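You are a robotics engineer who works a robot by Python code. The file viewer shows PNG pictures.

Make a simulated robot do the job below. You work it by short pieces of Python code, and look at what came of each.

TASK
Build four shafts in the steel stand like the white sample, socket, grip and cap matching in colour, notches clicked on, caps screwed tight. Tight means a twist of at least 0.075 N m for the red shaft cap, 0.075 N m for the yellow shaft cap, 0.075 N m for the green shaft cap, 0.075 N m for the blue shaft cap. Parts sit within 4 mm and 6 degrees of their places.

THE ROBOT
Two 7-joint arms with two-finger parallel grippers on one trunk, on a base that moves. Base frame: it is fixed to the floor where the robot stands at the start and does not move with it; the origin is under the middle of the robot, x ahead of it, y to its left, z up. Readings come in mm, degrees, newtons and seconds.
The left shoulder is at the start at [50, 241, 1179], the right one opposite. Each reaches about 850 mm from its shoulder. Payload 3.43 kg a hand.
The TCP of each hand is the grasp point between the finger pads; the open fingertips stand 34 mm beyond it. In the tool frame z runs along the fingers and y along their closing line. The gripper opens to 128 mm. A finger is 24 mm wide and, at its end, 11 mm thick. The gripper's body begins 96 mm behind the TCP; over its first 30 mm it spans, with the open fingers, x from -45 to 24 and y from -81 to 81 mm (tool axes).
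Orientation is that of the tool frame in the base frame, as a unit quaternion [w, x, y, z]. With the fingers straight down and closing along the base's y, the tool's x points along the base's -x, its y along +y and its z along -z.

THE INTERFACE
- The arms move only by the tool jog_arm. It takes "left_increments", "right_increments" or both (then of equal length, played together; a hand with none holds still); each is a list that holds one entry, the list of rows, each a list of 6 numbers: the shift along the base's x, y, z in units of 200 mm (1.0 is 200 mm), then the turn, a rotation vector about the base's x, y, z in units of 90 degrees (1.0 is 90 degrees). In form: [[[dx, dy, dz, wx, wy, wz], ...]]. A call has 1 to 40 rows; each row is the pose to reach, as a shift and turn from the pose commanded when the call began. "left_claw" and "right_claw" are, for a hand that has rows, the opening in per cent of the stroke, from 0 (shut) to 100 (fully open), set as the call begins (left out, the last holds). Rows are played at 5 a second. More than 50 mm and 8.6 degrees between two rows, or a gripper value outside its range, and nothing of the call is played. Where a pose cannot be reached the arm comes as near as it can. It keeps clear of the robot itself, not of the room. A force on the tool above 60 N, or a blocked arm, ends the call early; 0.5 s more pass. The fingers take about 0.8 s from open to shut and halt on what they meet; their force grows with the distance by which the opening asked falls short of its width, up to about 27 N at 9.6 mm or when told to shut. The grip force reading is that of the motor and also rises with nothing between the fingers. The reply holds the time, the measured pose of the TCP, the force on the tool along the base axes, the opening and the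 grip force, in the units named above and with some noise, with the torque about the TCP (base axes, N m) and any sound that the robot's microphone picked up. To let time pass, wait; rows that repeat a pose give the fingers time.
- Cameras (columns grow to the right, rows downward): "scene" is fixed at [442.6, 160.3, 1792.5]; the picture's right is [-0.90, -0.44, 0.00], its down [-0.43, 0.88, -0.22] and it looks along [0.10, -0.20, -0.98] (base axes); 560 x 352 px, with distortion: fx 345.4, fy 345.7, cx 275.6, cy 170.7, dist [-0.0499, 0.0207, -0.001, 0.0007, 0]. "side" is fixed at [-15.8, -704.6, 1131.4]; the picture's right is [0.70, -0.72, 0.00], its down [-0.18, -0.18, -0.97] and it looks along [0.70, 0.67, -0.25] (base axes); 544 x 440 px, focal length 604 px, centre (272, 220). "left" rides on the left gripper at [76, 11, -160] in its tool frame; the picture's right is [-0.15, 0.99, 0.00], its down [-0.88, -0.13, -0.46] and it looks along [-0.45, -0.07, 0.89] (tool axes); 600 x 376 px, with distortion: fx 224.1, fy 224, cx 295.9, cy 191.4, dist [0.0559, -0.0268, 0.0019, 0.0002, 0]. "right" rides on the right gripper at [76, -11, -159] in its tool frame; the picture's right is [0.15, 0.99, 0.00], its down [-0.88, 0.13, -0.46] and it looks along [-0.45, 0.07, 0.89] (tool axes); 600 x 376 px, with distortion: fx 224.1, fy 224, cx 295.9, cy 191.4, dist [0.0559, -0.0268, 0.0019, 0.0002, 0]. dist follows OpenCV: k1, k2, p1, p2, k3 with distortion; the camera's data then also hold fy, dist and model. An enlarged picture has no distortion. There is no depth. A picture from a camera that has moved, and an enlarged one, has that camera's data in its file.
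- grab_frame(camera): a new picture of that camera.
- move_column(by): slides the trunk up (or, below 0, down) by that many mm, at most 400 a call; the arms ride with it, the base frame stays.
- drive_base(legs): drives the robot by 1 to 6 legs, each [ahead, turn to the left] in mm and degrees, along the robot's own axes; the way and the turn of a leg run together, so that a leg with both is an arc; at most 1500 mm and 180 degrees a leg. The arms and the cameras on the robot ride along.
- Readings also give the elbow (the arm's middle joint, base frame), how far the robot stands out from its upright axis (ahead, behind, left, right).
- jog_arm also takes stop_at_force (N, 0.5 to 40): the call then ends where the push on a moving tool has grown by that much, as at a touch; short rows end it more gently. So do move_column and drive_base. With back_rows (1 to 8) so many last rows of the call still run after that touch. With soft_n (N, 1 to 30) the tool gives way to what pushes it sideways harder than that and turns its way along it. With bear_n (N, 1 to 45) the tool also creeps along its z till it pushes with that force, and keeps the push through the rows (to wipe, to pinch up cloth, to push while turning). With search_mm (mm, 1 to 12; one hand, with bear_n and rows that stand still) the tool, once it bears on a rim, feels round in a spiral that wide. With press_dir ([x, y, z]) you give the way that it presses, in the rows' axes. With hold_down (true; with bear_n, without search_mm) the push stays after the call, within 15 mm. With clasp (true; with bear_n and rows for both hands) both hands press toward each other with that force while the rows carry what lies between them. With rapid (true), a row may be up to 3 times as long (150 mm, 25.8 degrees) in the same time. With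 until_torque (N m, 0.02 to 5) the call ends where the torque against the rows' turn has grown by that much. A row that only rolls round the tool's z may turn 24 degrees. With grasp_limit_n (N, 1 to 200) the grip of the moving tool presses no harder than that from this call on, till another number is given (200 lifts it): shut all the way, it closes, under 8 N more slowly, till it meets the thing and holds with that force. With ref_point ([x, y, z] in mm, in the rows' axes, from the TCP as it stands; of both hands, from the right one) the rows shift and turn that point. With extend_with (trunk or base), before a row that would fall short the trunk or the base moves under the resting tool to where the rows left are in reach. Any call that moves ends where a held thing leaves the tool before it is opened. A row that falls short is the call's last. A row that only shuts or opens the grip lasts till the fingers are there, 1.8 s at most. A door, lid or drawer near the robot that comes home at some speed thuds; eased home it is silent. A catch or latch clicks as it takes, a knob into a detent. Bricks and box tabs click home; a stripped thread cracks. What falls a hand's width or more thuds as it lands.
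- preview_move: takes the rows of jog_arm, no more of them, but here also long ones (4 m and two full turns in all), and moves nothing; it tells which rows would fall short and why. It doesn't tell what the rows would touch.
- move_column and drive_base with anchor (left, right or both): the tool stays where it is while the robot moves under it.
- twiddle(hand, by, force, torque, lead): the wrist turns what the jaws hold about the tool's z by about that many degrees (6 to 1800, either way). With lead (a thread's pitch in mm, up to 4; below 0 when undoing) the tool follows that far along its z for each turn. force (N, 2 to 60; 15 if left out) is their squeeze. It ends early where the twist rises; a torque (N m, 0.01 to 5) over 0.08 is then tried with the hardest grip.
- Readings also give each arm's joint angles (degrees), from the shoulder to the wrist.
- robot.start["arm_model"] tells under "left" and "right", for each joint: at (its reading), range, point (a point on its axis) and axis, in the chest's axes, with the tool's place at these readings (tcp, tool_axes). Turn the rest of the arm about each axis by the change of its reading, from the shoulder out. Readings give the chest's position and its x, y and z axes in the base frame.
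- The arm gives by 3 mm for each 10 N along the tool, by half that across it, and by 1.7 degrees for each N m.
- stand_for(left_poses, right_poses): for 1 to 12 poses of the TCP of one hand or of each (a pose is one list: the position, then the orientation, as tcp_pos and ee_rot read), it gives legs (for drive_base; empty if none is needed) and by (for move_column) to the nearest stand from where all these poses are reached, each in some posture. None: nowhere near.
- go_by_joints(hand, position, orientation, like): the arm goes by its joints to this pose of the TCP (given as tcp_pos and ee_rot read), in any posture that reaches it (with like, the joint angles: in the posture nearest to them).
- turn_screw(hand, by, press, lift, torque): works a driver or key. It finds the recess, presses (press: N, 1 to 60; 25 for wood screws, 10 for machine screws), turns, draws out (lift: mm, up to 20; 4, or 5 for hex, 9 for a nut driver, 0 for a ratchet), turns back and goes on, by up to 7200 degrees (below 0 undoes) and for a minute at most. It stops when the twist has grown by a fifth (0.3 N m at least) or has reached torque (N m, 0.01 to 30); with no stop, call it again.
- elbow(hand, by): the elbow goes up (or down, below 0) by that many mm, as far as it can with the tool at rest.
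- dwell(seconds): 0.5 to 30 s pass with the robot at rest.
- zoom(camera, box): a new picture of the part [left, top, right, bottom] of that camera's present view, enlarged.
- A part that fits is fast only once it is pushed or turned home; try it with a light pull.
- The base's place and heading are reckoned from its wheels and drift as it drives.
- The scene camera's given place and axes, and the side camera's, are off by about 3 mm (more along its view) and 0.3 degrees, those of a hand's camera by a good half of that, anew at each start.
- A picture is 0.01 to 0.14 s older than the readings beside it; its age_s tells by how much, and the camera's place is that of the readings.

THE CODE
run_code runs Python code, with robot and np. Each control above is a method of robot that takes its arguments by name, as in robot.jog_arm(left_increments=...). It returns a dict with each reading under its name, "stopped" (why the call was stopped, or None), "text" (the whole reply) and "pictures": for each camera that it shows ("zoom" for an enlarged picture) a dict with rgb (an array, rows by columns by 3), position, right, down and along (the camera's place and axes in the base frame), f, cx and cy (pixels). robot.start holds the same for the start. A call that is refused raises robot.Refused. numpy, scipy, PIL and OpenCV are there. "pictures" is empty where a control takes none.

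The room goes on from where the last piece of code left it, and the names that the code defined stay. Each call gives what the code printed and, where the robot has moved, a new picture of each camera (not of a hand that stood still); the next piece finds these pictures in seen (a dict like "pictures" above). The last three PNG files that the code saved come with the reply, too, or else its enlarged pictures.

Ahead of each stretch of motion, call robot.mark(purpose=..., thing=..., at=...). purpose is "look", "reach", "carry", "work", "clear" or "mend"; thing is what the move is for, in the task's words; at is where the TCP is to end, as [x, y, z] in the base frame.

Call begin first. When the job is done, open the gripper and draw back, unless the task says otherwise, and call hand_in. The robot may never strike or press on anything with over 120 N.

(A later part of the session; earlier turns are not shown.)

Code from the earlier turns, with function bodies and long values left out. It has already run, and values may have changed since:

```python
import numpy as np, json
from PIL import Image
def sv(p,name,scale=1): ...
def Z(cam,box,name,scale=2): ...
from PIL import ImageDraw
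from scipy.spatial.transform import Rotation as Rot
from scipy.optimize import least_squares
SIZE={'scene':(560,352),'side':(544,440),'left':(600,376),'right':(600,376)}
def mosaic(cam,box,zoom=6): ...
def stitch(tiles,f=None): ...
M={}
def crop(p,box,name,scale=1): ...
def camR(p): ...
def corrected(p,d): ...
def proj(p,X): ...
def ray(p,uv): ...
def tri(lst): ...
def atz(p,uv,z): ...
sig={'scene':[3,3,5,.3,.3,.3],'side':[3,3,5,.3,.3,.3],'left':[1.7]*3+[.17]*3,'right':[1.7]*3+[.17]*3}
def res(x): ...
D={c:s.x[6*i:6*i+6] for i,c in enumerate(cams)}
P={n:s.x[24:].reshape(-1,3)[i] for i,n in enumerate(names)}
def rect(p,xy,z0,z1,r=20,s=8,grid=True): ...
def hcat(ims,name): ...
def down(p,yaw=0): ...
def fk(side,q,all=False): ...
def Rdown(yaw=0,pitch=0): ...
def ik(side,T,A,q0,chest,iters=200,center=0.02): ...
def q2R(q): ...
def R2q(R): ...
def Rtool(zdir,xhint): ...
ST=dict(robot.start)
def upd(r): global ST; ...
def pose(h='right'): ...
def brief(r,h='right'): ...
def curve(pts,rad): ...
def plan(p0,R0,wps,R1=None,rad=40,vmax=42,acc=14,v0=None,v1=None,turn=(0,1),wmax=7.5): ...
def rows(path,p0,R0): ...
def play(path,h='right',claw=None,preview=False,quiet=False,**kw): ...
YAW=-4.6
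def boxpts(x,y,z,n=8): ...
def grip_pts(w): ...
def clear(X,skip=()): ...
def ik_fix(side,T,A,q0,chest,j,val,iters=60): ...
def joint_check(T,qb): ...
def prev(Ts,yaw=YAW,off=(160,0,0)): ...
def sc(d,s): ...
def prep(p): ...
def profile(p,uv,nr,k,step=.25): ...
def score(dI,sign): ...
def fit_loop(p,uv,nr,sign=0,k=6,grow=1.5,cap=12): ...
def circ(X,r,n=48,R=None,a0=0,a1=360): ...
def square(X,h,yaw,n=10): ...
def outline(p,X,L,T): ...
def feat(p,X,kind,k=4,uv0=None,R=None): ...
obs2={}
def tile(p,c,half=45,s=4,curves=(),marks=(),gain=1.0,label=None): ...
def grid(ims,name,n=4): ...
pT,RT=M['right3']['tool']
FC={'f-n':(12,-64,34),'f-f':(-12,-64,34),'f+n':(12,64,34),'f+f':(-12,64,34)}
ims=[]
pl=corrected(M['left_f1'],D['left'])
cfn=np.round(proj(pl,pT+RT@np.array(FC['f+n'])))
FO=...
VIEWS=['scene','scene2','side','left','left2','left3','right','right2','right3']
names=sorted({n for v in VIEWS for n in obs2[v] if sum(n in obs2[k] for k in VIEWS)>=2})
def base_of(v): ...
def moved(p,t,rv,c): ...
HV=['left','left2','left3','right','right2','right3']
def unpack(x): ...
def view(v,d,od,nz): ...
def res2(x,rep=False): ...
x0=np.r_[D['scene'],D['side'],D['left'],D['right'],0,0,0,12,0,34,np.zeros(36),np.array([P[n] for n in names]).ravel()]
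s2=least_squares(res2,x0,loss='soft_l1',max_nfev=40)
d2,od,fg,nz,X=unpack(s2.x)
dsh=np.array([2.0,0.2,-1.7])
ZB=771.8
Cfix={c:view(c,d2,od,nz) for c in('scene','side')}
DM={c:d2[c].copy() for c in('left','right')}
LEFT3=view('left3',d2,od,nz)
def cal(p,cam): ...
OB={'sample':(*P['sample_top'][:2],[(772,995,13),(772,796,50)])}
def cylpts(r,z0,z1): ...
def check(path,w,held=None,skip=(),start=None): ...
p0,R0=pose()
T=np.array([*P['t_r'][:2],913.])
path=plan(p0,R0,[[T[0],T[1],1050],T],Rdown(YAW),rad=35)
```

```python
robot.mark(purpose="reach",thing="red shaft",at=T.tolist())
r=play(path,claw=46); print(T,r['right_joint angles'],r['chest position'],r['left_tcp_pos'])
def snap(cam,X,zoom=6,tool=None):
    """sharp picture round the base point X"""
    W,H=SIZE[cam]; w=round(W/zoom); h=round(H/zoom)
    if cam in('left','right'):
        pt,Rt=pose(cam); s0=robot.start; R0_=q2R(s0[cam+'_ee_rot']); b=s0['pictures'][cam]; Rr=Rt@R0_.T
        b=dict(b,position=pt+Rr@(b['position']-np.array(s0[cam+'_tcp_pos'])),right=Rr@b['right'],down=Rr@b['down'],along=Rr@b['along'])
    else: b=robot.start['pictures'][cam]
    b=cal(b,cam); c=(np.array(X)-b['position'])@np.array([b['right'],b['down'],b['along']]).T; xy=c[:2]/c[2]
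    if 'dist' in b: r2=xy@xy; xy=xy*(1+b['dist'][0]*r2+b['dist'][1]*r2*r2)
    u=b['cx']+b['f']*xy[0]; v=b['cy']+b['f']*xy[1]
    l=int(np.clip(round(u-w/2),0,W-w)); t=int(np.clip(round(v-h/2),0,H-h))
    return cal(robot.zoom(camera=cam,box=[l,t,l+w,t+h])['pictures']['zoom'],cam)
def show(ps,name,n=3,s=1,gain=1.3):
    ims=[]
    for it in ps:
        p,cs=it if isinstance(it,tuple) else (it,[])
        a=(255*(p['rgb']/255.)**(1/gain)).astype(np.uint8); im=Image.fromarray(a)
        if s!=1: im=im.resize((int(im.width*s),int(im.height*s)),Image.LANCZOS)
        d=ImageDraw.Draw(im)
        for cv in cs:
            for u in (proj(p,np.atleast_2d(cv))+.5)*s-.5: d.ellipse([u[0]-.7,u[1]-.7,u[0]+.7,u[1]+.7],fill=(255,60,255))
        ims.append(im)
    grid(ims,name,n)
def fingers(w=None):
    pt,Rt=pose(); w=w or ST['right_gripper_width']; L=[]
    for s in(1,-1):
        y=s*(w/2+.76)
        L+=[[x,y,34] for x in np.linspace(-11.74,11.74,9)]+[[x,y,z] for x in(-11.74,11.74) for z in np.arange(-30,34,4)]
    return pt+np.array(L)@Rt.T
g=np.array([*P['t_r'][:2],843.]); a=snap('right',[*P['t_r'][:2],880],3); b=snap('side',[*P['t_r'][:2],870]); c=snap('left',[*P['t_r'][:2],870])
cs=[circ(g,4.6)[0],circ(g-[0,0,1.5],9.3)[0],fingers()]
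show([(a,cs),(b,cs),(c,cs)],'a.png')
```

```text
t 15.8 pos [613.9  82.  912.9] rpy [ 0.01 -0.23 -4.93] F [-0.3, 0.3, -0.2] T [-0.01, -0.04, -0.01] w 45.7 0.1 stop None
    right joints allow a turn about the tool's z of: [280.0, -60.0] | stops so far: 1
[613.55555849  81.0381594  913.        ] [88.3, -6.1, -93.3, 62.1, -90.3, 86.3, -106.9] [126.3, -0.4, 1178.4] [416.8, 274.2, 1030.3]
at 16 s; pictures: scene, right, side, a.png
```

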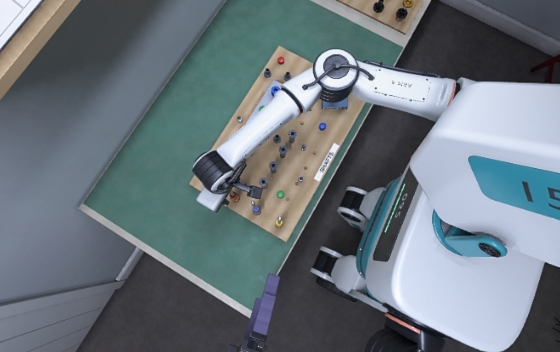

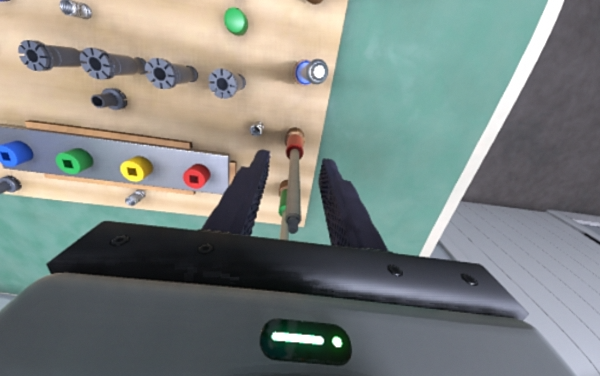

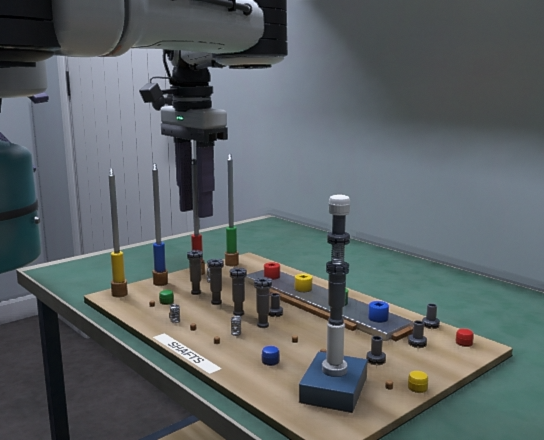

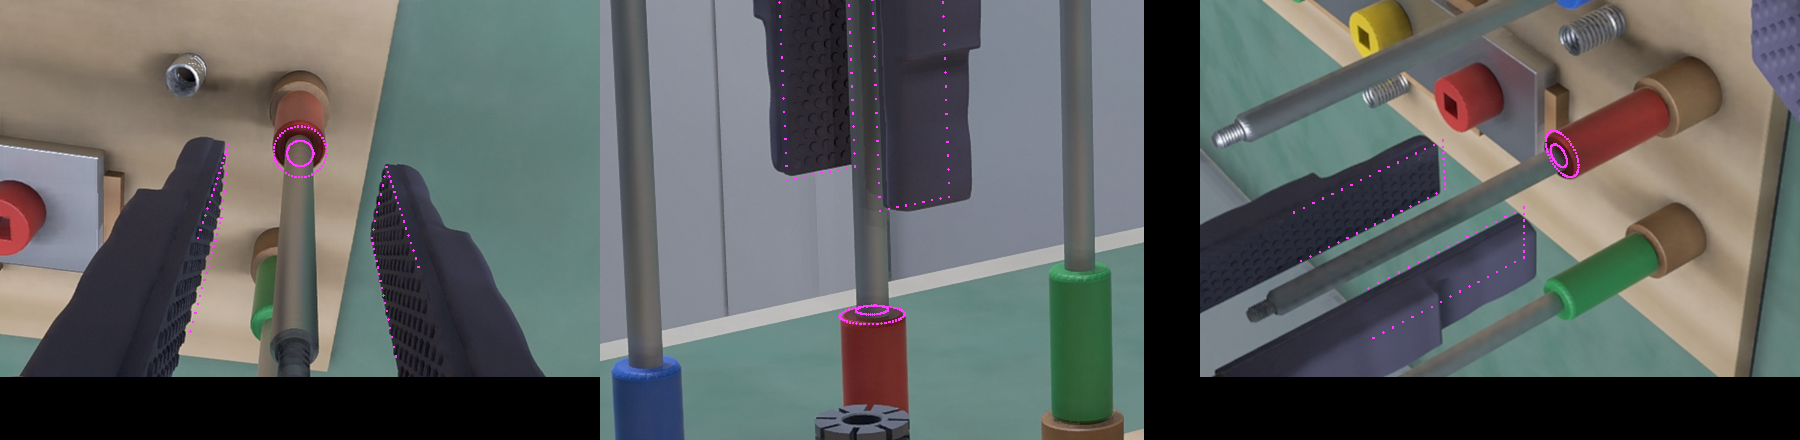

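```python
def fit_rod(p,A,B,r,k=8,n=24,sides=(1,-1),grow=1.5,cap=8):
    """image of a cylinder's axis: returns the fitted pixels of A and B (moved across the axis only), growth in mm, score"""
    A=np.array(A,float);B=np.array(B,float); t=np.linspace(0,1,n); X=A+(B-A)*t[:,None]
    v=X-p['position']; u=np.cross(B-A,v); u/=np.linalg.norm(u,axis=1)[:,None]
    a,b=proj(p,A),proj(p,B); d=(b-a)/np.linalg.norm(b-a); nn=np.array([d[1],-d[0]])
    if (proj(p,X[0]+u[0])-a)@nn<0: u=-u
    uv=np.vstack([proj(p,X+s_*r*u) for s_ in sides]); sg=np.repeat(sides,n); tt=np.tile(t,len(sides))
    s,dI=profile(p,uv,np.tile(nn,(len(uv),1)),k+grow+3); S=score(dI,0); Sc=np.minimum(S,cap)+.1*S
    Am=np.c_[1-tt,tt,sg]; g=np.arange(-k,k+.01,.5); gg=np.arange(-grow,grow+.01,.5) if len(sides)==2 else [0.]
    Pm=np.stack(np.meshgrid(g,g,gg),-1).reshape(-1,3); idx=np.clip(np.round((Pm@Am.T-s[0])/.25).astype(int),0,len(s)-1)
    v=Sc[np.arange(len(uv))[None],idx].mean(1); x=Pm[v.argmax()].copy()
    for it in range(4):
        c=Am@x; w=np.exp(-.5*((s[None]-c[:,None])/1.2)**2)*S**2; m=(w*s).sum(1)/(w.sum(1)+1e-9); wt=np.minimum(np.sqrt(w.max(1)),cap)/cap/(1+((m-c)/.6)**2)
        x=x+np.linalg.lstsq(np.r_[Am*wt[:,None],[[0,0,.3 if len(sides)==2 else 100]]],np.r_[(m-c)*wt,0],rcond=None)[0]
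    mm=lambda Y: np.linalg.norm(proj(p,Y+u[0])-proj(p,Y))
    return dict(n=u[n//2],A=A,B=B,oA=x[0]/mm(A),oB=x[1]/mm(B),grow=x[2]/mm((A+B)/2),q=v.max(),edges=np.vstack([X+(x[0]/mm(A)*(1-t)+x[1]/mm(B)*t)[:,None]*u+s_*r*u for s_ in sides]))
def rs_(f): return f"n {f['n'].round(2)} oA {f['oA']:.2f} oB {f['oB']:.2f} grow {f['grow']:.2f} q {f['q']:.1f}"
def inview(p,X,m=25):
    u=proj(p,X);h,w=p['rgb'].shape[:2]; return m<u[0]<w-m and m<u[1]<h-m
def locate(ns,rot=False):
    """shift of the hand's true place from its reading, from known features in the hand camera"""
    L=[]
    for n in ns:
        p=snap('right',P[n])
        if not inview(p,P[n]): continue
        c,e,q=feat(p,P[n],n[0],k=10); L.append((n,p,c)); print(' ',n,'res px',(c-proj(p,P[n])).round(1),'xy at z',(atz(p,c,P[n][2])-P[n])[:2].round(2),'grow %.2f q %.1f'%(e,q))
    return L
L=locate(['R1','R2','R4','so_r','so_y','so_b','Nd','t_b'])
xy=P['t_r'][:2]
a=snap('right',[*xy,900],3); b=snap('side',[*xy,870]); c=snap('left',[*xy,870])
fa=fit_rod(a,[*xy,855],[*xy,955],4.6); fb=fit_rod(b,[*xy,848],[*xy,868],4.6); fc=fit_rod(c,[*xy,850],[*xy,870],4.6)
for f in(fa,fb,fc): print(rs_(f))
show([(a,[fa['edges']]),(b,[fb['edges']]),(c,[fc['edges']])],'a.png',s=.7)
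```

```text
R1 res px [ -4.2 -10.8] xy at z [-1.49 -0.51] grow 0.01 q 9.5
  R2 res px [ -5.5 -11.6] xy at z [-1.55 -0.49] grow -0.15 q 9.0
  R4 res px [ -8.3 -11.2] xy at z [-1.59 -0.63] grow -0.23 q 9.4
  so_r res px [-4.6 -6.6] xy at z [-1.53 -0.76] grow 0.15 q 11.9
  so_y res px [-6.1 -6.8] xy at z [-1.52 -0.88] grow 0.09 q 13.8
  so_b res px [-10.4  -7.4] xy at z [-1.56 -1.33] grow 0.03 q 12.7
  Nd res px [-6.6 -9.8] xy at z [-1.68 -0.64] grow -0.18 q 13.3
  t_b res px [ -5.5 -10.2] xy at z [-0.56 -0.41] grow -0.09 q 3.3
n [-0.04  1.    0.  ] oA -0.55 oB -0.48 grow 0.20 q 10.0
n [-0.78  0.62  0.  ] oA -0.17 oB -0.28 grow 0.15 q 9.7
n [ 0.74  0.67 -0.  ] oA 0.41 oB 0.45 grow 0.02 q 9.5
at 16 s; pictures: a.png
```

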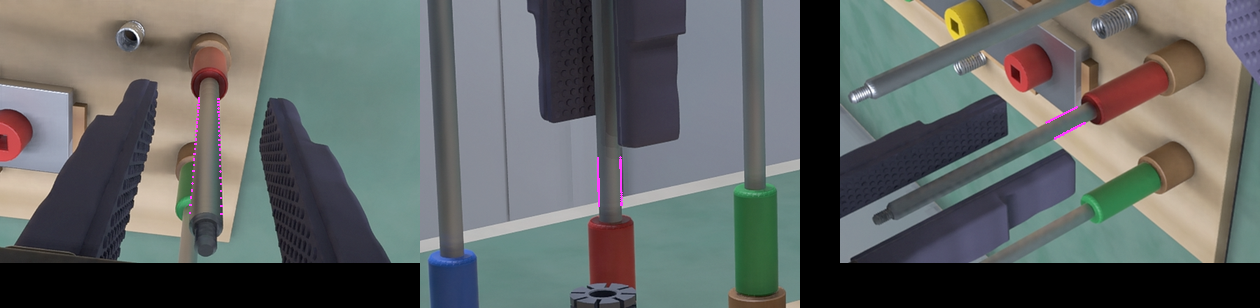

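```python
def localize(L,prior=(2,.35)):
    """true pose of the right tool in the map, from features L=[(name,pic,pixel)]"""
    pt,Rt=pose()
    def f(x):
        r=[(proj(moved(p,x[:3],x[3:],pt),P[n])-c)/.7 for n,p,c in L]
        return np.r_[np.ravel(r),x[:3]/prior[0],x[3:]/prior[1]]
    s=least_squares(f,np.zeros(6),loss='soft_l1'); print('hand true-read',s.x.round(2),'rms px',(np.sqrt(np.mean(s.fun[:-6]**2))*.7).round(2))
    KIN.append((ST['right_joint angles'],pt,Rt,s.x.copy(),len(L))); return s.x
KIN=[]
dx=localize(L[:-1])
p0,R0=pose()
robot.mark(purpose="reach",thing="red shaft",at=(p0+[-1,-1.5,0]).tolist())
q=p0+[-1,-1.5,0]
r=play([(q,R0)]*5,claw=0)
if 4<r['right_gripper_width']<11:
    p0,R0=pose(); robot.mark(purpose="carry",thing="red shaft",at=(p0+[0,0,58]).tolist())
    r=play(plan(p0,R0,[p0+[0,0,58]],acc=6))
    pt,_=pose(); Xt=[pt[0],pt[1],pt[2]-128]
    a=snap('right',Xt); b=snap('side',Xt); c=snap('left',Xt)
    grid([tile(p,proj(p,Xt),h,s_,gain=1.5) for p,h,s_ in((a,100,3),(b,100,3),(c,60,5))],'a.png')
```

```text
hand true-read [1.48 0.51 0.43 0.13 0.06 0.06] rms px 0.2
t 17.0 pos [612.   80.1 912.3] rpy [-0.11 -0.12 -4.7 ] F [0.0, -0.2, -0.2] T [0.04, 0.03, -0.01] w 8.6 27.0 stop None
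    right joints allow a turn about the tool's z of: [280.0, -60.0] | stops so far: 1
t 18.8 pos [612.4  80.  971.1] rpy [-0.11 -0.12 -4.7 ] F [0.4, 0.3, -1.1] T [0.01, -0.02, -0.02] w 8.6 26.8 stop None
    right joints allow a turn about the tool's z of: [280.0, -60.0] | stops so far: 1
at 19 s; pictures: scene, right, side, a.png
```

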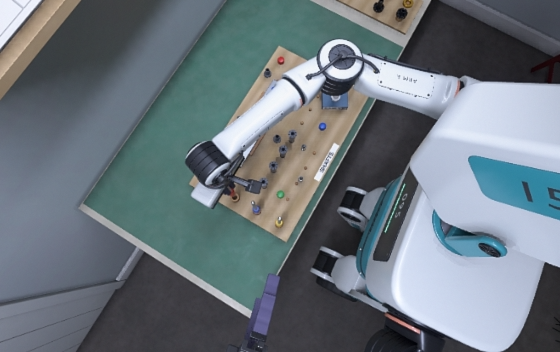

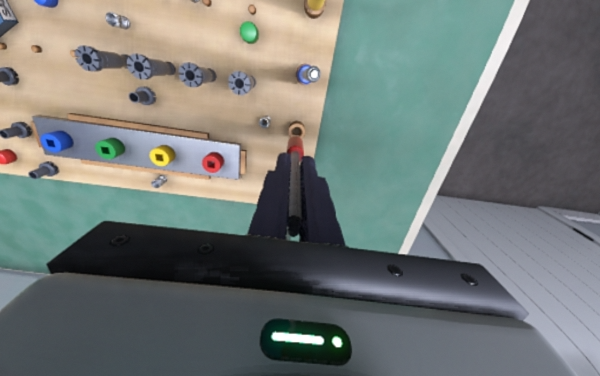

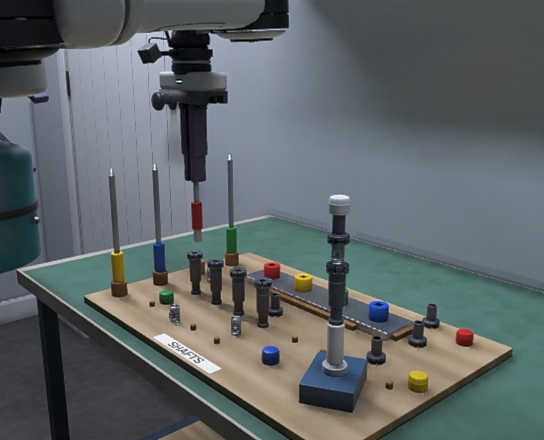

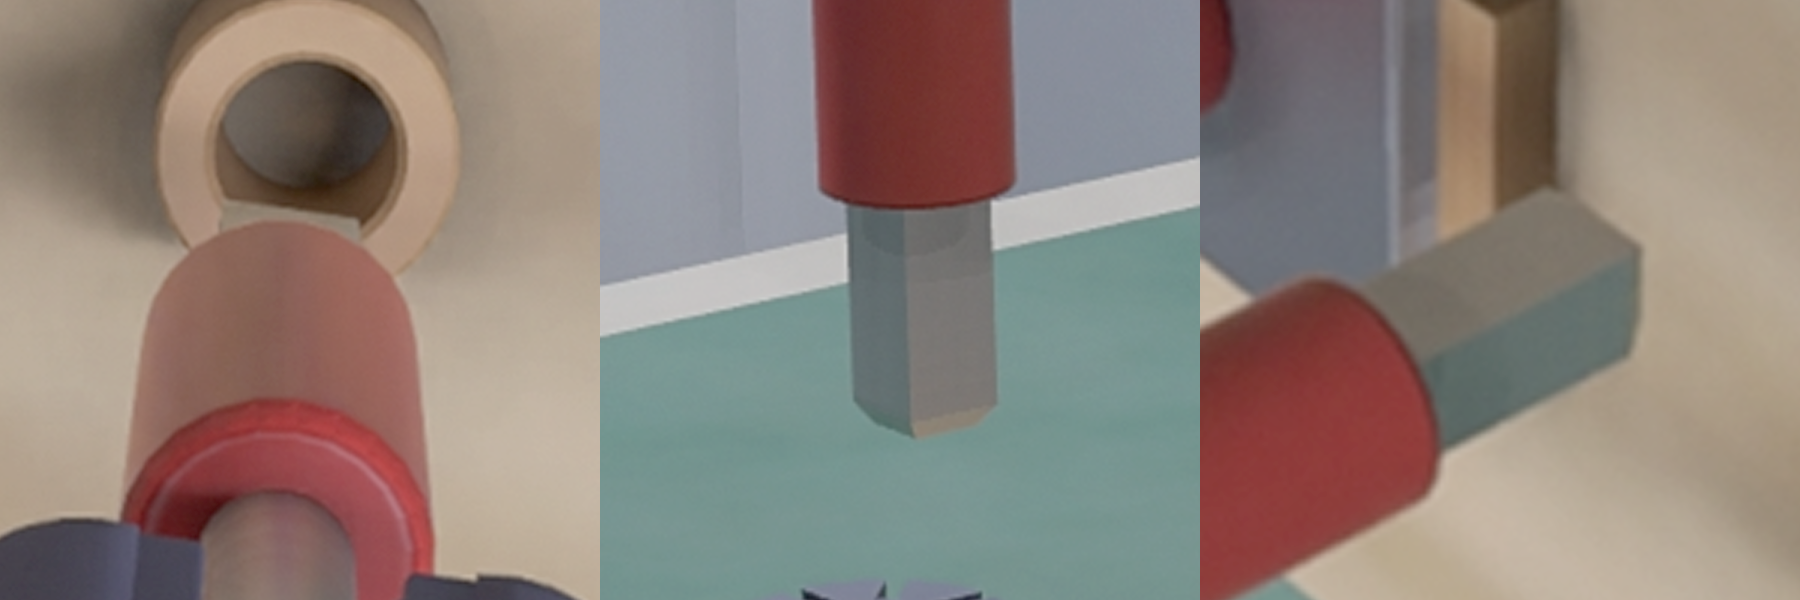

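```python
def fit_tang(pics,X,yaw=YAW,k=8):
    """X: guess of the tang's bottom middle. Fits x,y,yaw from the three upright edges in each picture"""
    x=np.array([X[0],X[1],yaw]); z0,z1=X[2]+5,X[2]+17
    def corners(x): return [np.array([x[0],x[1],0])+7.07*np.array([np.cos(a),np.sin(a),0]) for a in np.radians(x[2]+45+90*np.arange(4))]
    for it in range(2):
        E=[]
        for p in pics:
            cs=corners(x); far=np.argmax([np.linalg.norm((c-p['position'])[:2]) for c in cs]); ids=[i for i in range(4) if i!=far]; prof=[]
            for i in ids:
                A=cs[i]+[0,0,z0];B=cs[i]+[0,0,z1]; uv=proj(p,np.linspace(A,B,14)); d=uv[-1]-uv[0]; nn=np.array([d[1],-d[0]])/np.linalg.norm(d)
                s,dI=profile(p,uv,np.tile(nn,(14,1)),k+5); prof.append((np.minimum(score(dI,0),10).mean(0)+.1*score(dI,0).mean(0),uv[7],nn))
            W=int(2.0/.25); from scipy.ndimage import maximum_filter1d as mf
            tot=sum(np.sqrt(mf(pr[0],2*W+1))+.3*np.sqrt(pr[0]) for pr in prof); tot[np.abs(s)>k]=0; j=tot.argmax()
            for i,(S,u,nn) in zip(ids,prof):
                jj=j-W+S[j-W:j+W+1].argmax(); w=S[jj-4:jj+5]**3; E.append((p,i,u+nn*(w@s[jj-4:jj+5])/w.sum(),nn,(z0*6+z1*7)/13))
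        f=lambda x:[(proj(p,corners(x)[i]+[0,0,z])-u)@nn for p,i,u,nn,z in E]
        sol=least_squares(f,x); x=sol.x; k=3
    pts=np.vstack([np.linspace(c+[0,0,X[2]+1.5],c+[0,0,X[2]+20],7) for c in corners(x)]+[square([x[0],x[1],X[2]],3.8,x[2],3)[0]])
    return x,sol.fun.round(1),pts
pt,Rt=pose(); xt,e,pts=fit_tang([b,c],[pt[0]+1.2,pt[1]+.5,pt[2]-141]); print('tang',xt.round(2),e,'from tcp',(xt[:2]-pt[:2]).round(2))
off=xt[:2]-pt[:2]
del OB['shaft_r']
T=np.array([*(P['so_r'][:2]-off),805.1+141+6]); R1=Rot.from_euler('z',YAW-xt[2],degrees=True).as_matrix()@Rt
held=np.vstack([cylpts(9.4,70,117),cylpts(7,117,141)])
path=plan(pt,Rt,[[T[0]-8,T[1]+18,971],T],R1,rad=25,vmax=35)
print(check(path,9,held))
robot.mark(purpose="carry",thing="red shaft",at=T.tolist())
r=play(path); print(T)
pt,Rt=pose(); Xt=np.array([*(pt[:2]+off),pt[2]-141])
a=snap('right',Xt); b=snap('side',Xt); c=snap('left',Xt)
xt,e,pts=fit_tang([b,c],Xt); print('tang',xt.round(2),e,'socket-tang',(P['so_r'][:2]-xt[:2]).round(2))
sq=square(P['so_r'],5.35,YAW,5)[0]
grid([tile(p,proj(p,Xt),h,s_,[proj(p,pts),proj(p,sq)],gain=1.5) for p,h,s_ in((a,80,3),(b,80,3),(c,48,5))],'a.png')
```

```text
tang [614.49  79.32  -5.76] [ 0.1  0.1 -0.2  0.4 -0.  -0.4] from tcp [ 2.09 -0.68]
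[('so_r', (6.1, 6)), ('holder_r', (35.1, 0)), ('Sleft', (36.8, 2))]
t 20.7 pos [666.3 -44.7 951.6] rpy [-0.24  0.22 -3.67] F [0.6, -0.3, -0.7] T [-0.05, 0.01, 0.02] w 8.6 26.9 stop None
    right joints allow a turn about the tool's z of: [290.0, -50.0] | stops so far: 1
[666.16985324 -45.68230607 952.1       ]
tang [667.31 -46.15  -4.92] [ 0.2  0.1 -0.3  0.4 -0.2 -0.2] socket-tang [ 0.95 -0.22]
at 21 s; pictures: scene, right, side, a.png
```

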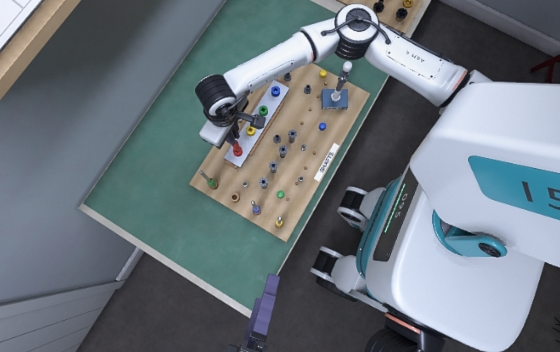

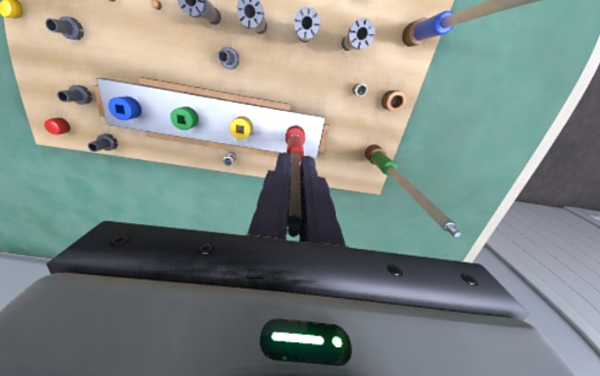

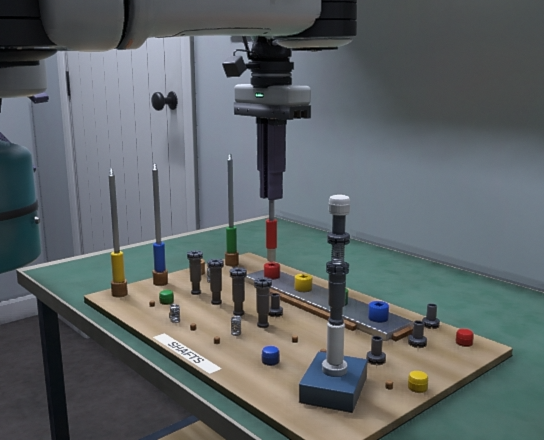

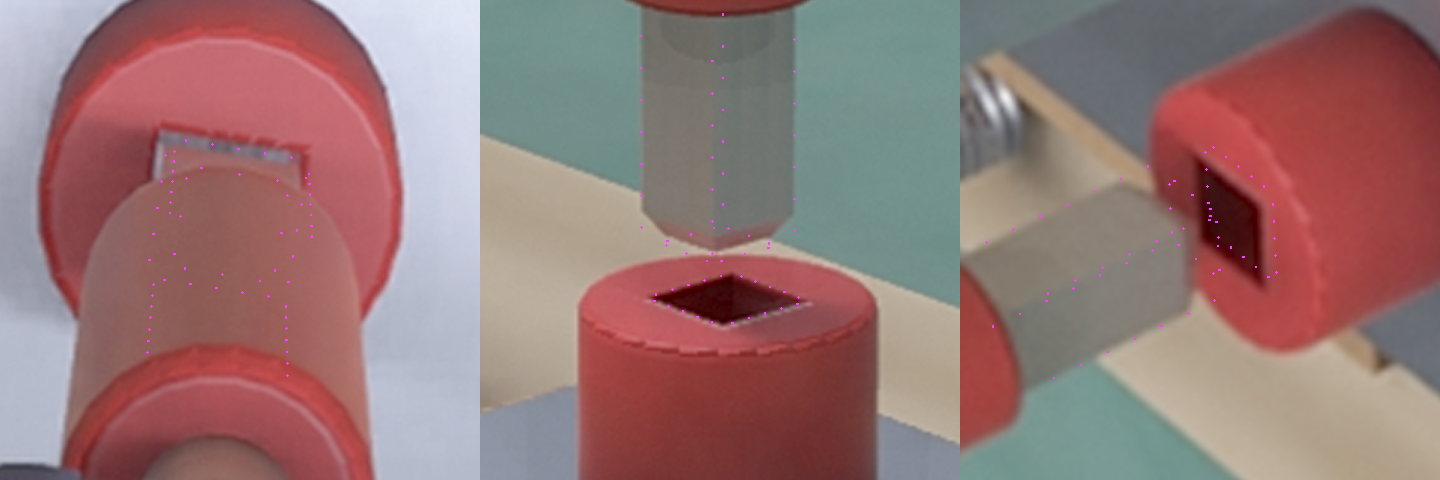

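```python
Cfix['left']=dict({k:LEFT3[k] for k in('position','right','down','along')})
def reg_left(ns=('so_y','so_g','so_b','R1','R2','R4','Nc','Na'),verbose=False):
    L=[]
    for n in ns:
        p=snap('left',P[n]); c,e,q=feat(p,P[n],n[0],k=5)
        if verbose: print(n,(c-proj(p,P[n])).round(1),round(e,2),round(q,1))
        if q>5 and abs(e)<.45: L.append((n,p,c))
    c0=Cfix['left']['position']
    f=lambda x:np.r_[np.ravel([(proj(moved(p,x[:3],x[3:],c0),P[n])-c)/.4 for n,p,c in L]),x[:3]/.5,x[3:]/.07]
    s=least_squares(f,np.zeros(6),loss='soft_l1'); Cfix['left']=moved(Cfix['left'],s.x[:3],s.x[3:],c0)
    print('left reg',len(L),s.x.round(2),'rms',(np.sqrt(np.mean(s.fun[:-6]**2))*.4).round(2))
reg_left(('so_r','so_g','so_y','R1','R2','R4','Nc','Na','Nb'),True)
c=snap('left',Xt)
Xt[2]=pt[2]-139.7
xt,e,pts=fit_tang([b,c],Xt); print('tang',xt.round(2),e,'socket-tang',(P['so_r'][:2]-xt[:2]).round(2))
for p in(b,c): cc,e,q=feat(p,P['so_r'],'s',k=4); print((cc-proj(p,P['so_r'])).round(2),e,q)
L=locate(['R1','R2','R4','so_y','so_b','Nd','Na']); dx=localize(L)
xy=xt[:2]
for p,z0,z1,r_ in((b,838,878,9.3),(c,838,878,9.3)): print(rs_(fit_rod(p,[*xy,z0],[*xy,min(z1,860)],r_)))
b2=snap('side',[*xy,890]);c2=snap('left',[*xy,880])
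for p in(b2,c2): print(rs_(fit_rod(p,[*xy,888],[*xy,910],4.7)))
grid([tile(p,proj(p,Xt),h,s_,[proj(p,pts),proj(p,sq)],gain=1.5) for p,h,s_ in((b,60,3),(c,36,5))],'a.png')
```

```text
so_r [-0.7  0.1] -0.1 14.7
so_g [ 0.  -0.1] -0.17 14.6
so_y [-0.2  0. ] -0.13 14.8
R1 [-0.7  0.6] -0.14 15.0
R2 [-0.5  0.1] -0.15 15.0
R4 [-0.   0.2] -0.21 14.7
Nc [-0.2 -0.6] -0.05 14.7
Na [-0.1 -0.3] -0.19 14.6
Nb [ 0.  -0.2] -0.05 15.0
left reg 9 [-0.3   0.16 -0.34 -0.04  0.01  0.03] rms 0.18
tang [666.95 -46.48  -4.63] [ 0.2  0.1 -0.3  0.2 -0.1 -0.1] socket-tang [1.31 0.12]
[-0.03 -0.06] -0.08794839469445229 15.325491
[-0.27 -0.26] -0.08240952846210947 14.616356
  R1 res px [-2.9 -5.3] xy at z [-0.67 -0.62] grow 0.32 q 14.1
  R2 res px [-3.8 -5.6] xy at z [-0.68 -0.69] grow 0.28 q 14.4
  so_y res px [-2.9 -1.9] xy at z [-0.37 -0.62] grow 0.14 q 13.3
  so_b res px [-3.7 -1.4] xy at z [-0.22 -0.72] grow 0.06 q 14.4
  Nd res px [-3.8 -2.8] xy at z [-0.42 -0.71] grow 0.35 q 13.5
  Na res px [-2.  -0.9] xy at z [-0.19 -0.4 ] grow 0.02 q 14.3
hand true-read [ 0.48  0.71 -0.41 -0.08 -0.03 -0.08] rms px 0.24
n [-0.69  0.72  0.  ] oA -0.01 oB -0.05 grow -0.01 q 10.1
n [ 0.79  0.61 -0.  ] oA 0.08 oB 0.22 grow -0.15 q 10.0
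n [-0.69  0.72  0.  ] oA -0.09 oB -0.14 grow -0.05 q 9.9
n [ 0.79  0.61 -0.  ] oA 0.42 oB 0.56 grow -0.10 q 8.0
at 21 s; pictures: a.png
```

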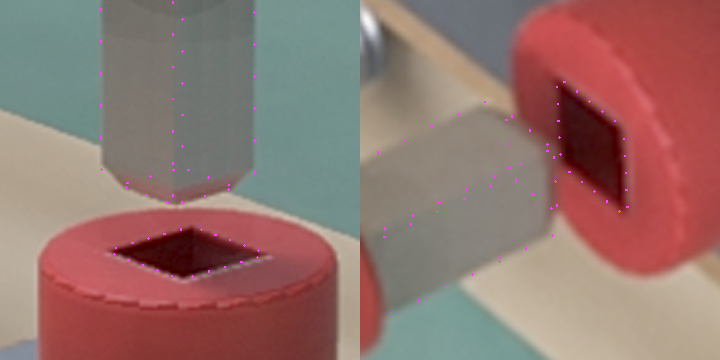

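```python
def rel(ds,R=None):
    p0,R0=pose(); return [(p0+np.array(d,float),R0 if R is None else R) for d in ds]
d=P['so_r'][:2]-xt[:2]
robot.mark(purpose="carry",thing="red shaft",at=(pose()[0]+[d[0],d[1],-28.3]).tolist())
r=play(rel([[d[0],d[1],-z] for z in(2,5,8,12,17,22,26,28,29.5)]),stop_at_force=7)
pt,Rt=pose(); Xt=P['so_r']
b=snap('side',Xt+[0,0,20]); c=snap('left',Xt+[0,0,20])
hcat([rect(b,P['so_r'][:2],790,865,16,5),rect(c,P['so_r'][:2],790,865,16,5)],'a.png')
```

```text
t 22.6 pos [666.2 -46.1 923.6] rpy [ 0.11  0.   -3.32] F [0.0, -0.6, 4.1] T [-0.04, 0.03, 0.02] w 8.6 27.1 stop None
    right joints allow a turn about the tool's z of: [290.0, -50.0] | stops so far: 1
at 23 s; pictures: scene, right, side, a.png
```

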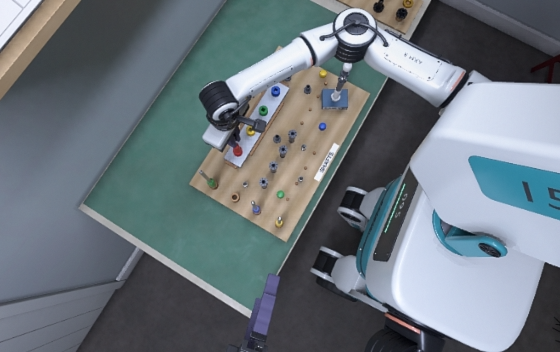

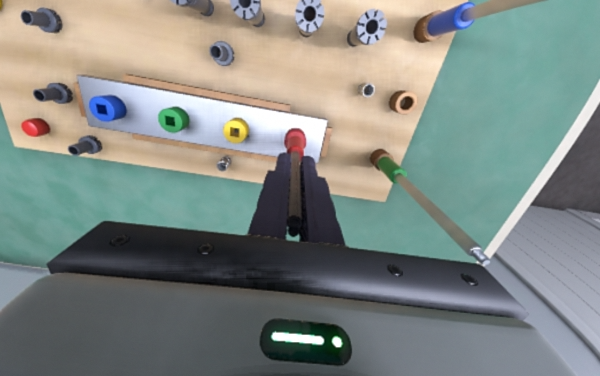

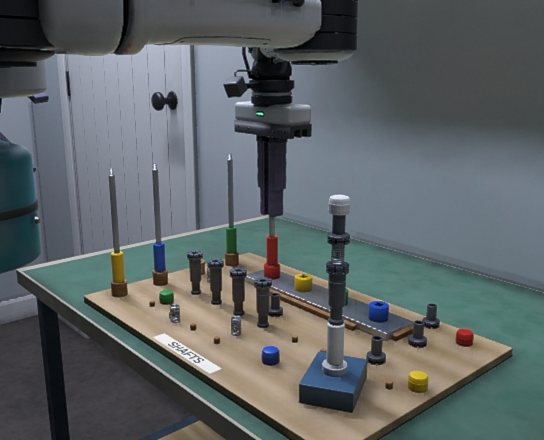

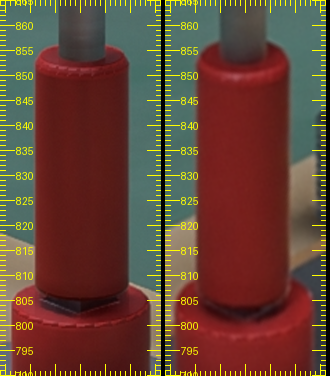

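```python
KOFF=np.array([0.8,0.5,0.0])
def claw(w,**kw):
    p0,R0=pose(); return play([(p0,R0)],claw=w,**kw)
def goto(wps,R1=None,w=None,held=None,skip=(),minc=4,dry=False,cl=None,**kw):
    p0,R0=pose(); path=plan(p0,R0,wps,R1,**kw)
    ck=check(path,w or ST['right_gripper_width'],held,skip); print('rows',len(path),'clear',ck)
    if dry: print(play(path,preview=True)); return path
    assert not ck or ck[0][1][0]>=minc,'too close'
    r=play(path,claw=cl); print('   aim',np.round(wps[-1],1),'q',r['right_joint angles'],'elbow',r['right_elbow'],'chest z',r['chest position'][2]); return r
OB['built_r']=(*P['so_r'][:2],[(772,987,4.7),(772,855,10)])
robot.mark(purpose="clear",thing="red shaft",at=pose()[0].tolist())
claw(42)
T=np.array([*P['R2'][:2],860.])-KOFF
robot.mark(purpose="reach",thing="runner for the red shaft",at=T.tolist())
goto([[T[0],T[1],923],T],Rdown(YAW),rad=35,vmax=35)
def in_tool(X):
    pt,Rt=pose(); return (np.array(X)-pt)@Rt
def see(n,kind=None,k=14):
    """place of a part's top as the hand camera sees it, in the readings' frame"""
    p=snap('right',P[n]); c,e,q=feat(p,P[n],kind or n[0],k=k); X=atz(p,c,P[n][2]); print(' ',n,'seen',X.round(2),'map diff',(X-P[n])[:2].round(2),'in tool',in_tool(X).round(2),'grow %.2f q %.1f'%(e,q)); return X,p
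X,a=see('R2')
b=snap('side',P['R2'])
show([(a,[circ(X,5.1)[0],fingers()]),(b,[fingers()])],'a.png',s=.7)
```

```text
t 24.0 pos [666.2 -46.1 923.5] rpy [ 0.    0.   -3.32] F [-0.2, 0.0, -1.1] T [-0.02, -0.03, 0.02] w 41.6 0.1 stop None
    right joints allow a turn about the tool's z of: [290.0, -50.0] | stops so far: 1
rows 8 clear [('R2', (7.8, 6)), ('built_r', (16.0, 0))]
t 26.0 pos [547.5 -44.7 859.2] rpy [-0.11 -0.12 -4.81] F [-0.6, -0.3, 0.1] T [-0.01, 0.01, -0.03] w 41.6 0.0 stop None
    right joints allow a turn about the tool's z of: [270.0, -70.0] | stops so far: 1
   aim [547.3 -44.5 860. ] q [83.3, 20.5, -97.0, 98.7, -97.9, 82.0, -96.1] elbow [472.5, -333.3, 1140.3] chest z 1178.5
  R2 seen [547.64 -44.87 839.88] map diff [-0.45 -0.86] in tool [-0.11 -0.12 19.32] grow 0.27 q 3.8
at 26 s; pictures: scene, right, side, a.png
```

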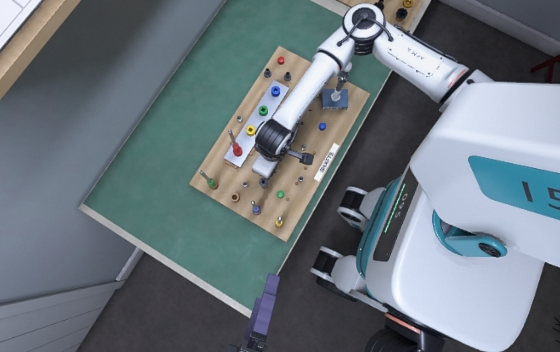

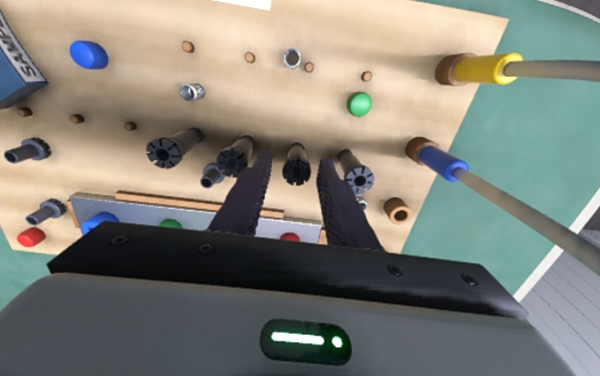

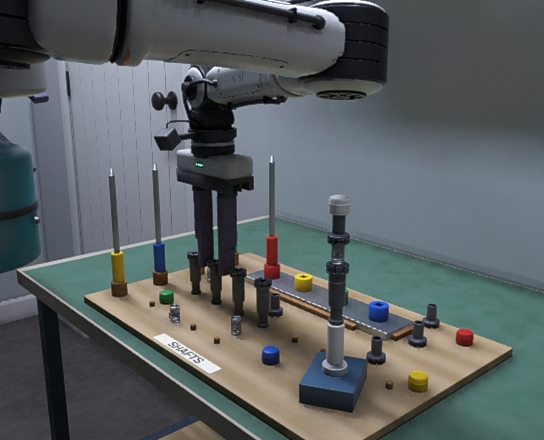

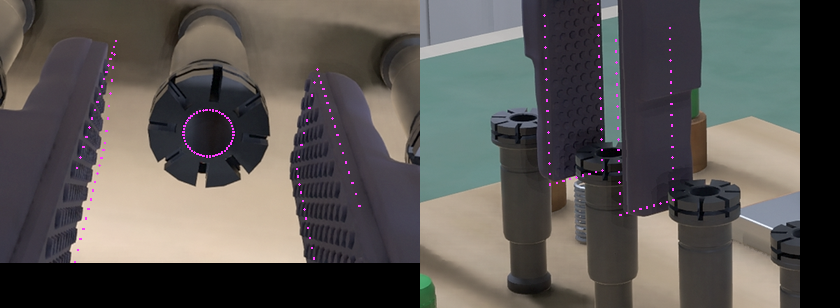

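```python
def cam_in_tool(p,tool):
    pt,Rt=tool; return (p['position']-pt)@Rt, Rt.T@camR(p)
for nm,p,tool in [('start',robot.start['pictures']['right'],M['right']['tool']),('right2',M['right2'],M['right2']['tool']),('right3',M['right3'],M['right3']['tool']),('now',robot.zoom(camera='right',box=[250,130,350,193])['pictures']['zoom'],pose()),('seen',seen['right'],pose())]:
    t,R=cam_in_tool(p,tool); print(nm,t.round(2),Rot.from_matrix(R).as_euler('xyz',degrees=True).round(2))
print(ST['right_ee_rot'],ST['right_tcp_pos'])
g=robot.grab_frame(camera='right'); print(g['text']); print(cam_in_tool(g['pictures']['right'],pose())[0])
Image.new('RGB',(8,8)).save('a.png')
```

```text
start [  76.32  -11.15 -160.3 ] [-2.714e+01  2.000e-02  8.169e+01]
right2 [  76.08  -10.34 -159.55] [-2.727e+01 -6.000e-02  8.157e+01]
right3 [  76.99  -10.19 -158.77] [-2.716e+01 -3.000e-02  8.164e+01]
now [  76.39  -11.59 -159.74] [-27.1   -0.13  81.56]
seen [  76.39  -11.59 -159.74] [-27.1   -0.13  81.56]
[0.001, 0.042, 0.999, -0.001] [547.5, -44.7, 859.2]
taken
[  76.39146861  -11.58536459 -159.73754365]
at 26 s; pictures: a.png
```

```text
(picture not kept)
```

```python
CTt,CTR=cam_in_tool(corrected(M['right3'],DM['right']),M['right3']['tool']); print(CTt.round(2))
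EST=[np.array(ST['right_tcp_pos'],float),q2R(ST['right_ee_rot'])]
def pose(h='right'):
    if h=='right': return EST[0].copy(),EST[1].copy()
    return np.array(ST[h+'_tcp_pos'],float), q2R(ST[h+'_ee_rot'])
def reading(): return np.array(ST['right_tcp_pos'],float),q2R(ST['right_ee_rot'])
def sync(): EST[0],EST[1]=reading()
def brief(r,h='right'):
    p=np.array(r[h+'_tcp_pos']);R=q2R(r[h+'_ee_rot']); rv=np.degrees(Rot.from_matrix(R@Rdown().T).as_euler('xyz'))
    print('t',r['clock'],'pos',p,'rpy',rv.round(1),'F',r[h+'_wrist_force'],'T',r[h+'_ft_torque'],'w',r[h+'_gripper_width'],r[h+'_grasp_force'])
    extra=[l for l in r['text'].split('\n') if not l.startswith(('clock','left_','right_','trunk travel','robot x','stands out','chest','stops so far','right joints allow'))]
    if extra: print('   !',' | '.join(extra))
def play(path,h='right',claw=None,preview=False,quiet=False,**kw):
    p0,R0=pose(h); a={h+'_increments':[rows(path,p0,R0)]}
    if preview: return robot.preview_move(**a)['text']
    if claw is not None: a[h+'_claw']=float(np.clip(claw/128*100,0,100))
    r=upd(robot.jog_arm(**a,**kw))
    if h=='right':
        pm,Rm=reading(); pc,Rc=path[-1]
        if r['stopped'] or np.linalg.norm(pm-pc)>3.5 or 'bear_n' in kw or 'soft_n' in kw: sync()
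        else:
            EST[0]=pc+.35*(pm-pc); EST[1]=Rot.from_rotvec(.35*Rot.from_matrix(Rm@Rc.T).as_rotvec()).as_matrix()@Rc
    if not quiet: brief(r,h)
    return r
def cal(p,cam):
    q=dict(p)
    if cam in Cfix: q.update({k:Cfix[cam][k] for k in('position','right','down','along')}); return q
    pt,Rt=pose(); q['position']=pt+Rt@CTt; q['right'],q['down'],q['along']=(Rt@CTR).T; return q
X,a=see('R2')
show([(a,[circ(X,5.1)[0],circ(X,12.3)[0],fingers()])],'a.png',gain=1.8)
```

```text
[  73.27   -8.84 -156.86]
  R2 seen [546.92 -43.34 839.88] map diff [-1.18  0.67] in tool [ 0.74  1.35 19.32] grow 0.25 q 4.1
at 26 s; pictures: a.png
```

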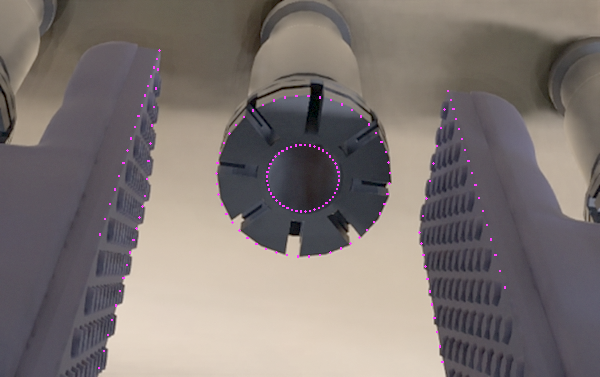

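```python
def axis_from(fs,zs):
    """3D axis through fitted image lines; returns xy at the heights zs"""
    out=[]
    for z in zs:
        A=[];b=[]
        for f in fs:
            t=(z-f['A'][2])/(f['B'][2]-f['A'][2]); X=f['A']+(f['B']-f['A'])*t; o=f['oA']+(f['oB']-f['oA'])*t
            A.append(f['n'][:2]); b.append(f['n'][:2]@X[:2]+o)
        out.append(np.r_[np.linalg.lstsq(np.array(A),np.array(b),rcond=None)[0],z])
    return np.array(out)
AX={}
def measure_shaft(c,z0=885,z1=973,show_=None,k=9):
    xy=P['so_'+c][:2]; fs=[];ps=[]
    for cam in('side','left'):
        p=snap(cam,[*xy,(z0+z1)/2+4],5.5); f=fit_rod(p,[*xy,z0],[*xy,z1],4.7,k=k+(6 if cam=='side' else 0)); print('  ',cam,rs_(f)); fs.append(f); ps.append((p,[f['edges']]))
    ax=axis_from(fs,[795,986.5]); AX[c]=ax; print('  shaft',c,'foot',(ax[0,:2]-xy).round(2),'tip',ax[1].round(2),(ax[1,:2]-xy).round(2))
    if show_: show(ps,show_,s=.7)
    return ax
reg_left(('so_g','so_y','so_b','Nc','Na','Nb','R4'))
ax=measure_shaft('r',show_='a.png')
def close_on(X,width=0,dz=0,n=4,**kw):
    p0,R0=pose(); t=in_tool(X); q=p0+R0@np.array([t[0],t[1],0])+[0,0,dz]
    return play([(q,R0)]*n,claw=width,**kw)
robot.mark(purpose="reach",thing="runner for the red shaft",at=[X[0],X[1],859.2])
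r=close_on(X)
X,a=see('R2')
```

```text
left reg 4 [-0.19 -0.13 -0.08  0.01 -0.01  0.01] rms 0.24
   side n [-0.69  0.72  0.  ] oA -0.05 oB -0.03 grow -0.06 q 9.7
   left n [ 0.79  0.61 -0.  ] oA 0.34 oB 0.37 grow -0.08 q 8.5
  shaft r foot [0.27 0.15] tip [668.54 -46.13 986.5 ] [0.29 0.24]
t 27.1 pos [546.6 -43.1 857.8] rpy [-0.1 -0.1 -4.8] F [0.5, 0.5, 0.8] T [-0.04, -0.01, -0.02] w 23.4 26.6
  R2 seen [547.14 -43.42 839.88] map diff [-0.95  0.59] in tool [-0.34 -0.12 18.83] grow 0.29 q 4.2
at 27 s; pictures: scene, right, side, a.png
```

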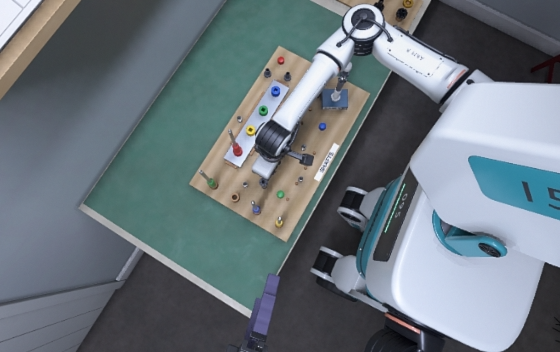

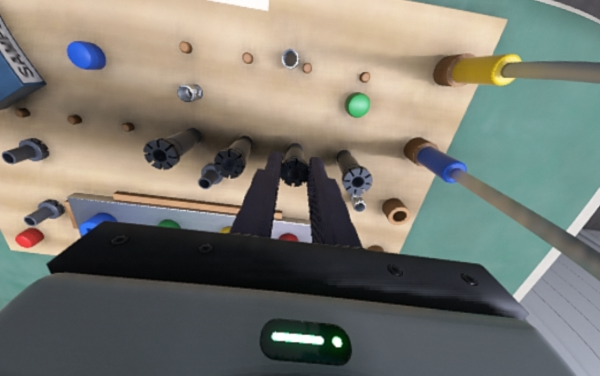

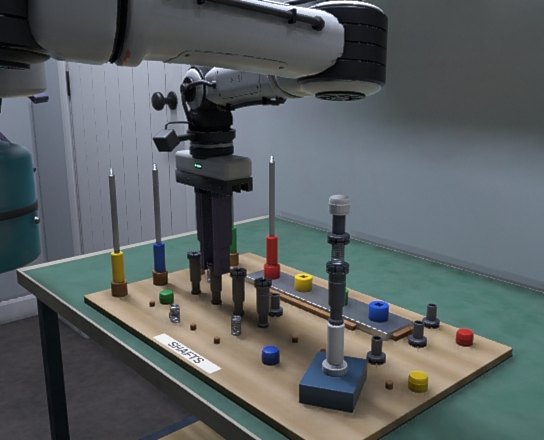

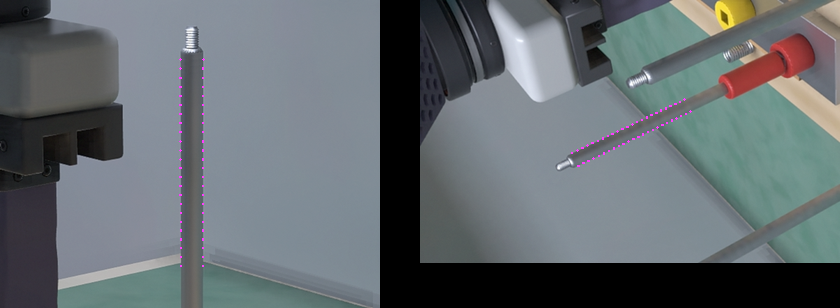

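```python
p0,R0=pose(); HB=p0[2]-ZB   # bottom of the held part below the TCP
del OB['R2']
held=np.vstack([cylpts(12.4,HB-68,HB-60),cylpts(9.3,HB-60,HB)])
T=np.array([*AX['r'][1,:2],986.5+4+HB])-[.8,0,0]
robot.mark(purpose="carry",thing="runner for the red shaft",at=T.tolist())
goto([[p0[0],p0[1],960],[605,T[1],T[2]+16],[T[0]-8,T[1],T[2]+10],T],Rdown(YAW),held=held,rad=[60,40,10],minc=3.5,v0=8)
def measure_runner(c):
    pt,Rt=pose(); xy=pt[:2]+[.5,0]; zb=pt[2]-HB; fs=[];f2=[];ps=[]
    for cam in('side','left'):
        p=snap(cam,[*xy,zb+15]); f=fit_rod(p,[*xy,zb+8],[*xy,zb+18],6.8,k=10); g=fit_rod(p,[*xy,zb+26],[*xy,zb+46],9.3,k=10); print('  ',cam,rs_(f),'|',rs_(g)); 
        m=dict(f,A=np.r_[xy,zb+13],B=np.r_[xy,zb+36],oA=(f['oA']+f['oB'])/2,oB=(g['oA']+g['oB'])/2); fs.append(m)
        ps.append(tile(p,proj(p,[*xy,zb+15]),*((160,2) if cam=='side' else (80,4)),[proj(p,f['edges']),proj(p,g['edges']),proj(p,circ([*xy,zb],8.2,16)[0]),proj(p,circ(AX[c][1],2.1,8)[0])],gain=1.5))
    ax=axis_from(fs,[zb,zb+64]); print('  runner bottom',ax[0].round(2),'crown',ax[1].round(2),'tip-bottom',(AX[c][1]-ax[0]).round(2)); grid(ps,'a.png'); return ax
ra=measure_runner('r')
```

```text
rows 12 clear [('built_r', (5.3, 11)), ('R1', (19.2, 0))]
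t 30.0 pos [ 667.3  -44.6 1077.5] rpy [-0.1 -0.1 -4.7] F [-0.3, 0.3, 0.3] T [-0.04, 0.03, 0.03] w 23.4 27.5
   aim [ 667.7  -46.1 1077.4] q [102.3, 8.4, -84.1, 60.7, -83.1, 102.6, -121.7] elbow [478.3, -267.2, 1244.1] chest z 1178.4
   side n [-0.69  0.72  0.  ] oA -0.54 oB -0.54 grow 0.06 q 11.0 | n [-0.69  0.72  0.  ] oA -0.52 oB -0.50 grow -0.07 q 11.1
   left n [ 0.79  0.61 -0.  ] oA 0.83 oB 0.90 grow -0.02 q 10.2 | n [ 0.79  0.61 -0.  ] oA 0.94 oB 1.01 grow -0.17 q 10.0
  runner bottom [669.01 -45.47 990.53] crown [ 669.19  -45.19 1054.53] tip-bottom [-0.46 -0.65 -4.03]
at 30 s; pictures: scene, right, side, a.png
```

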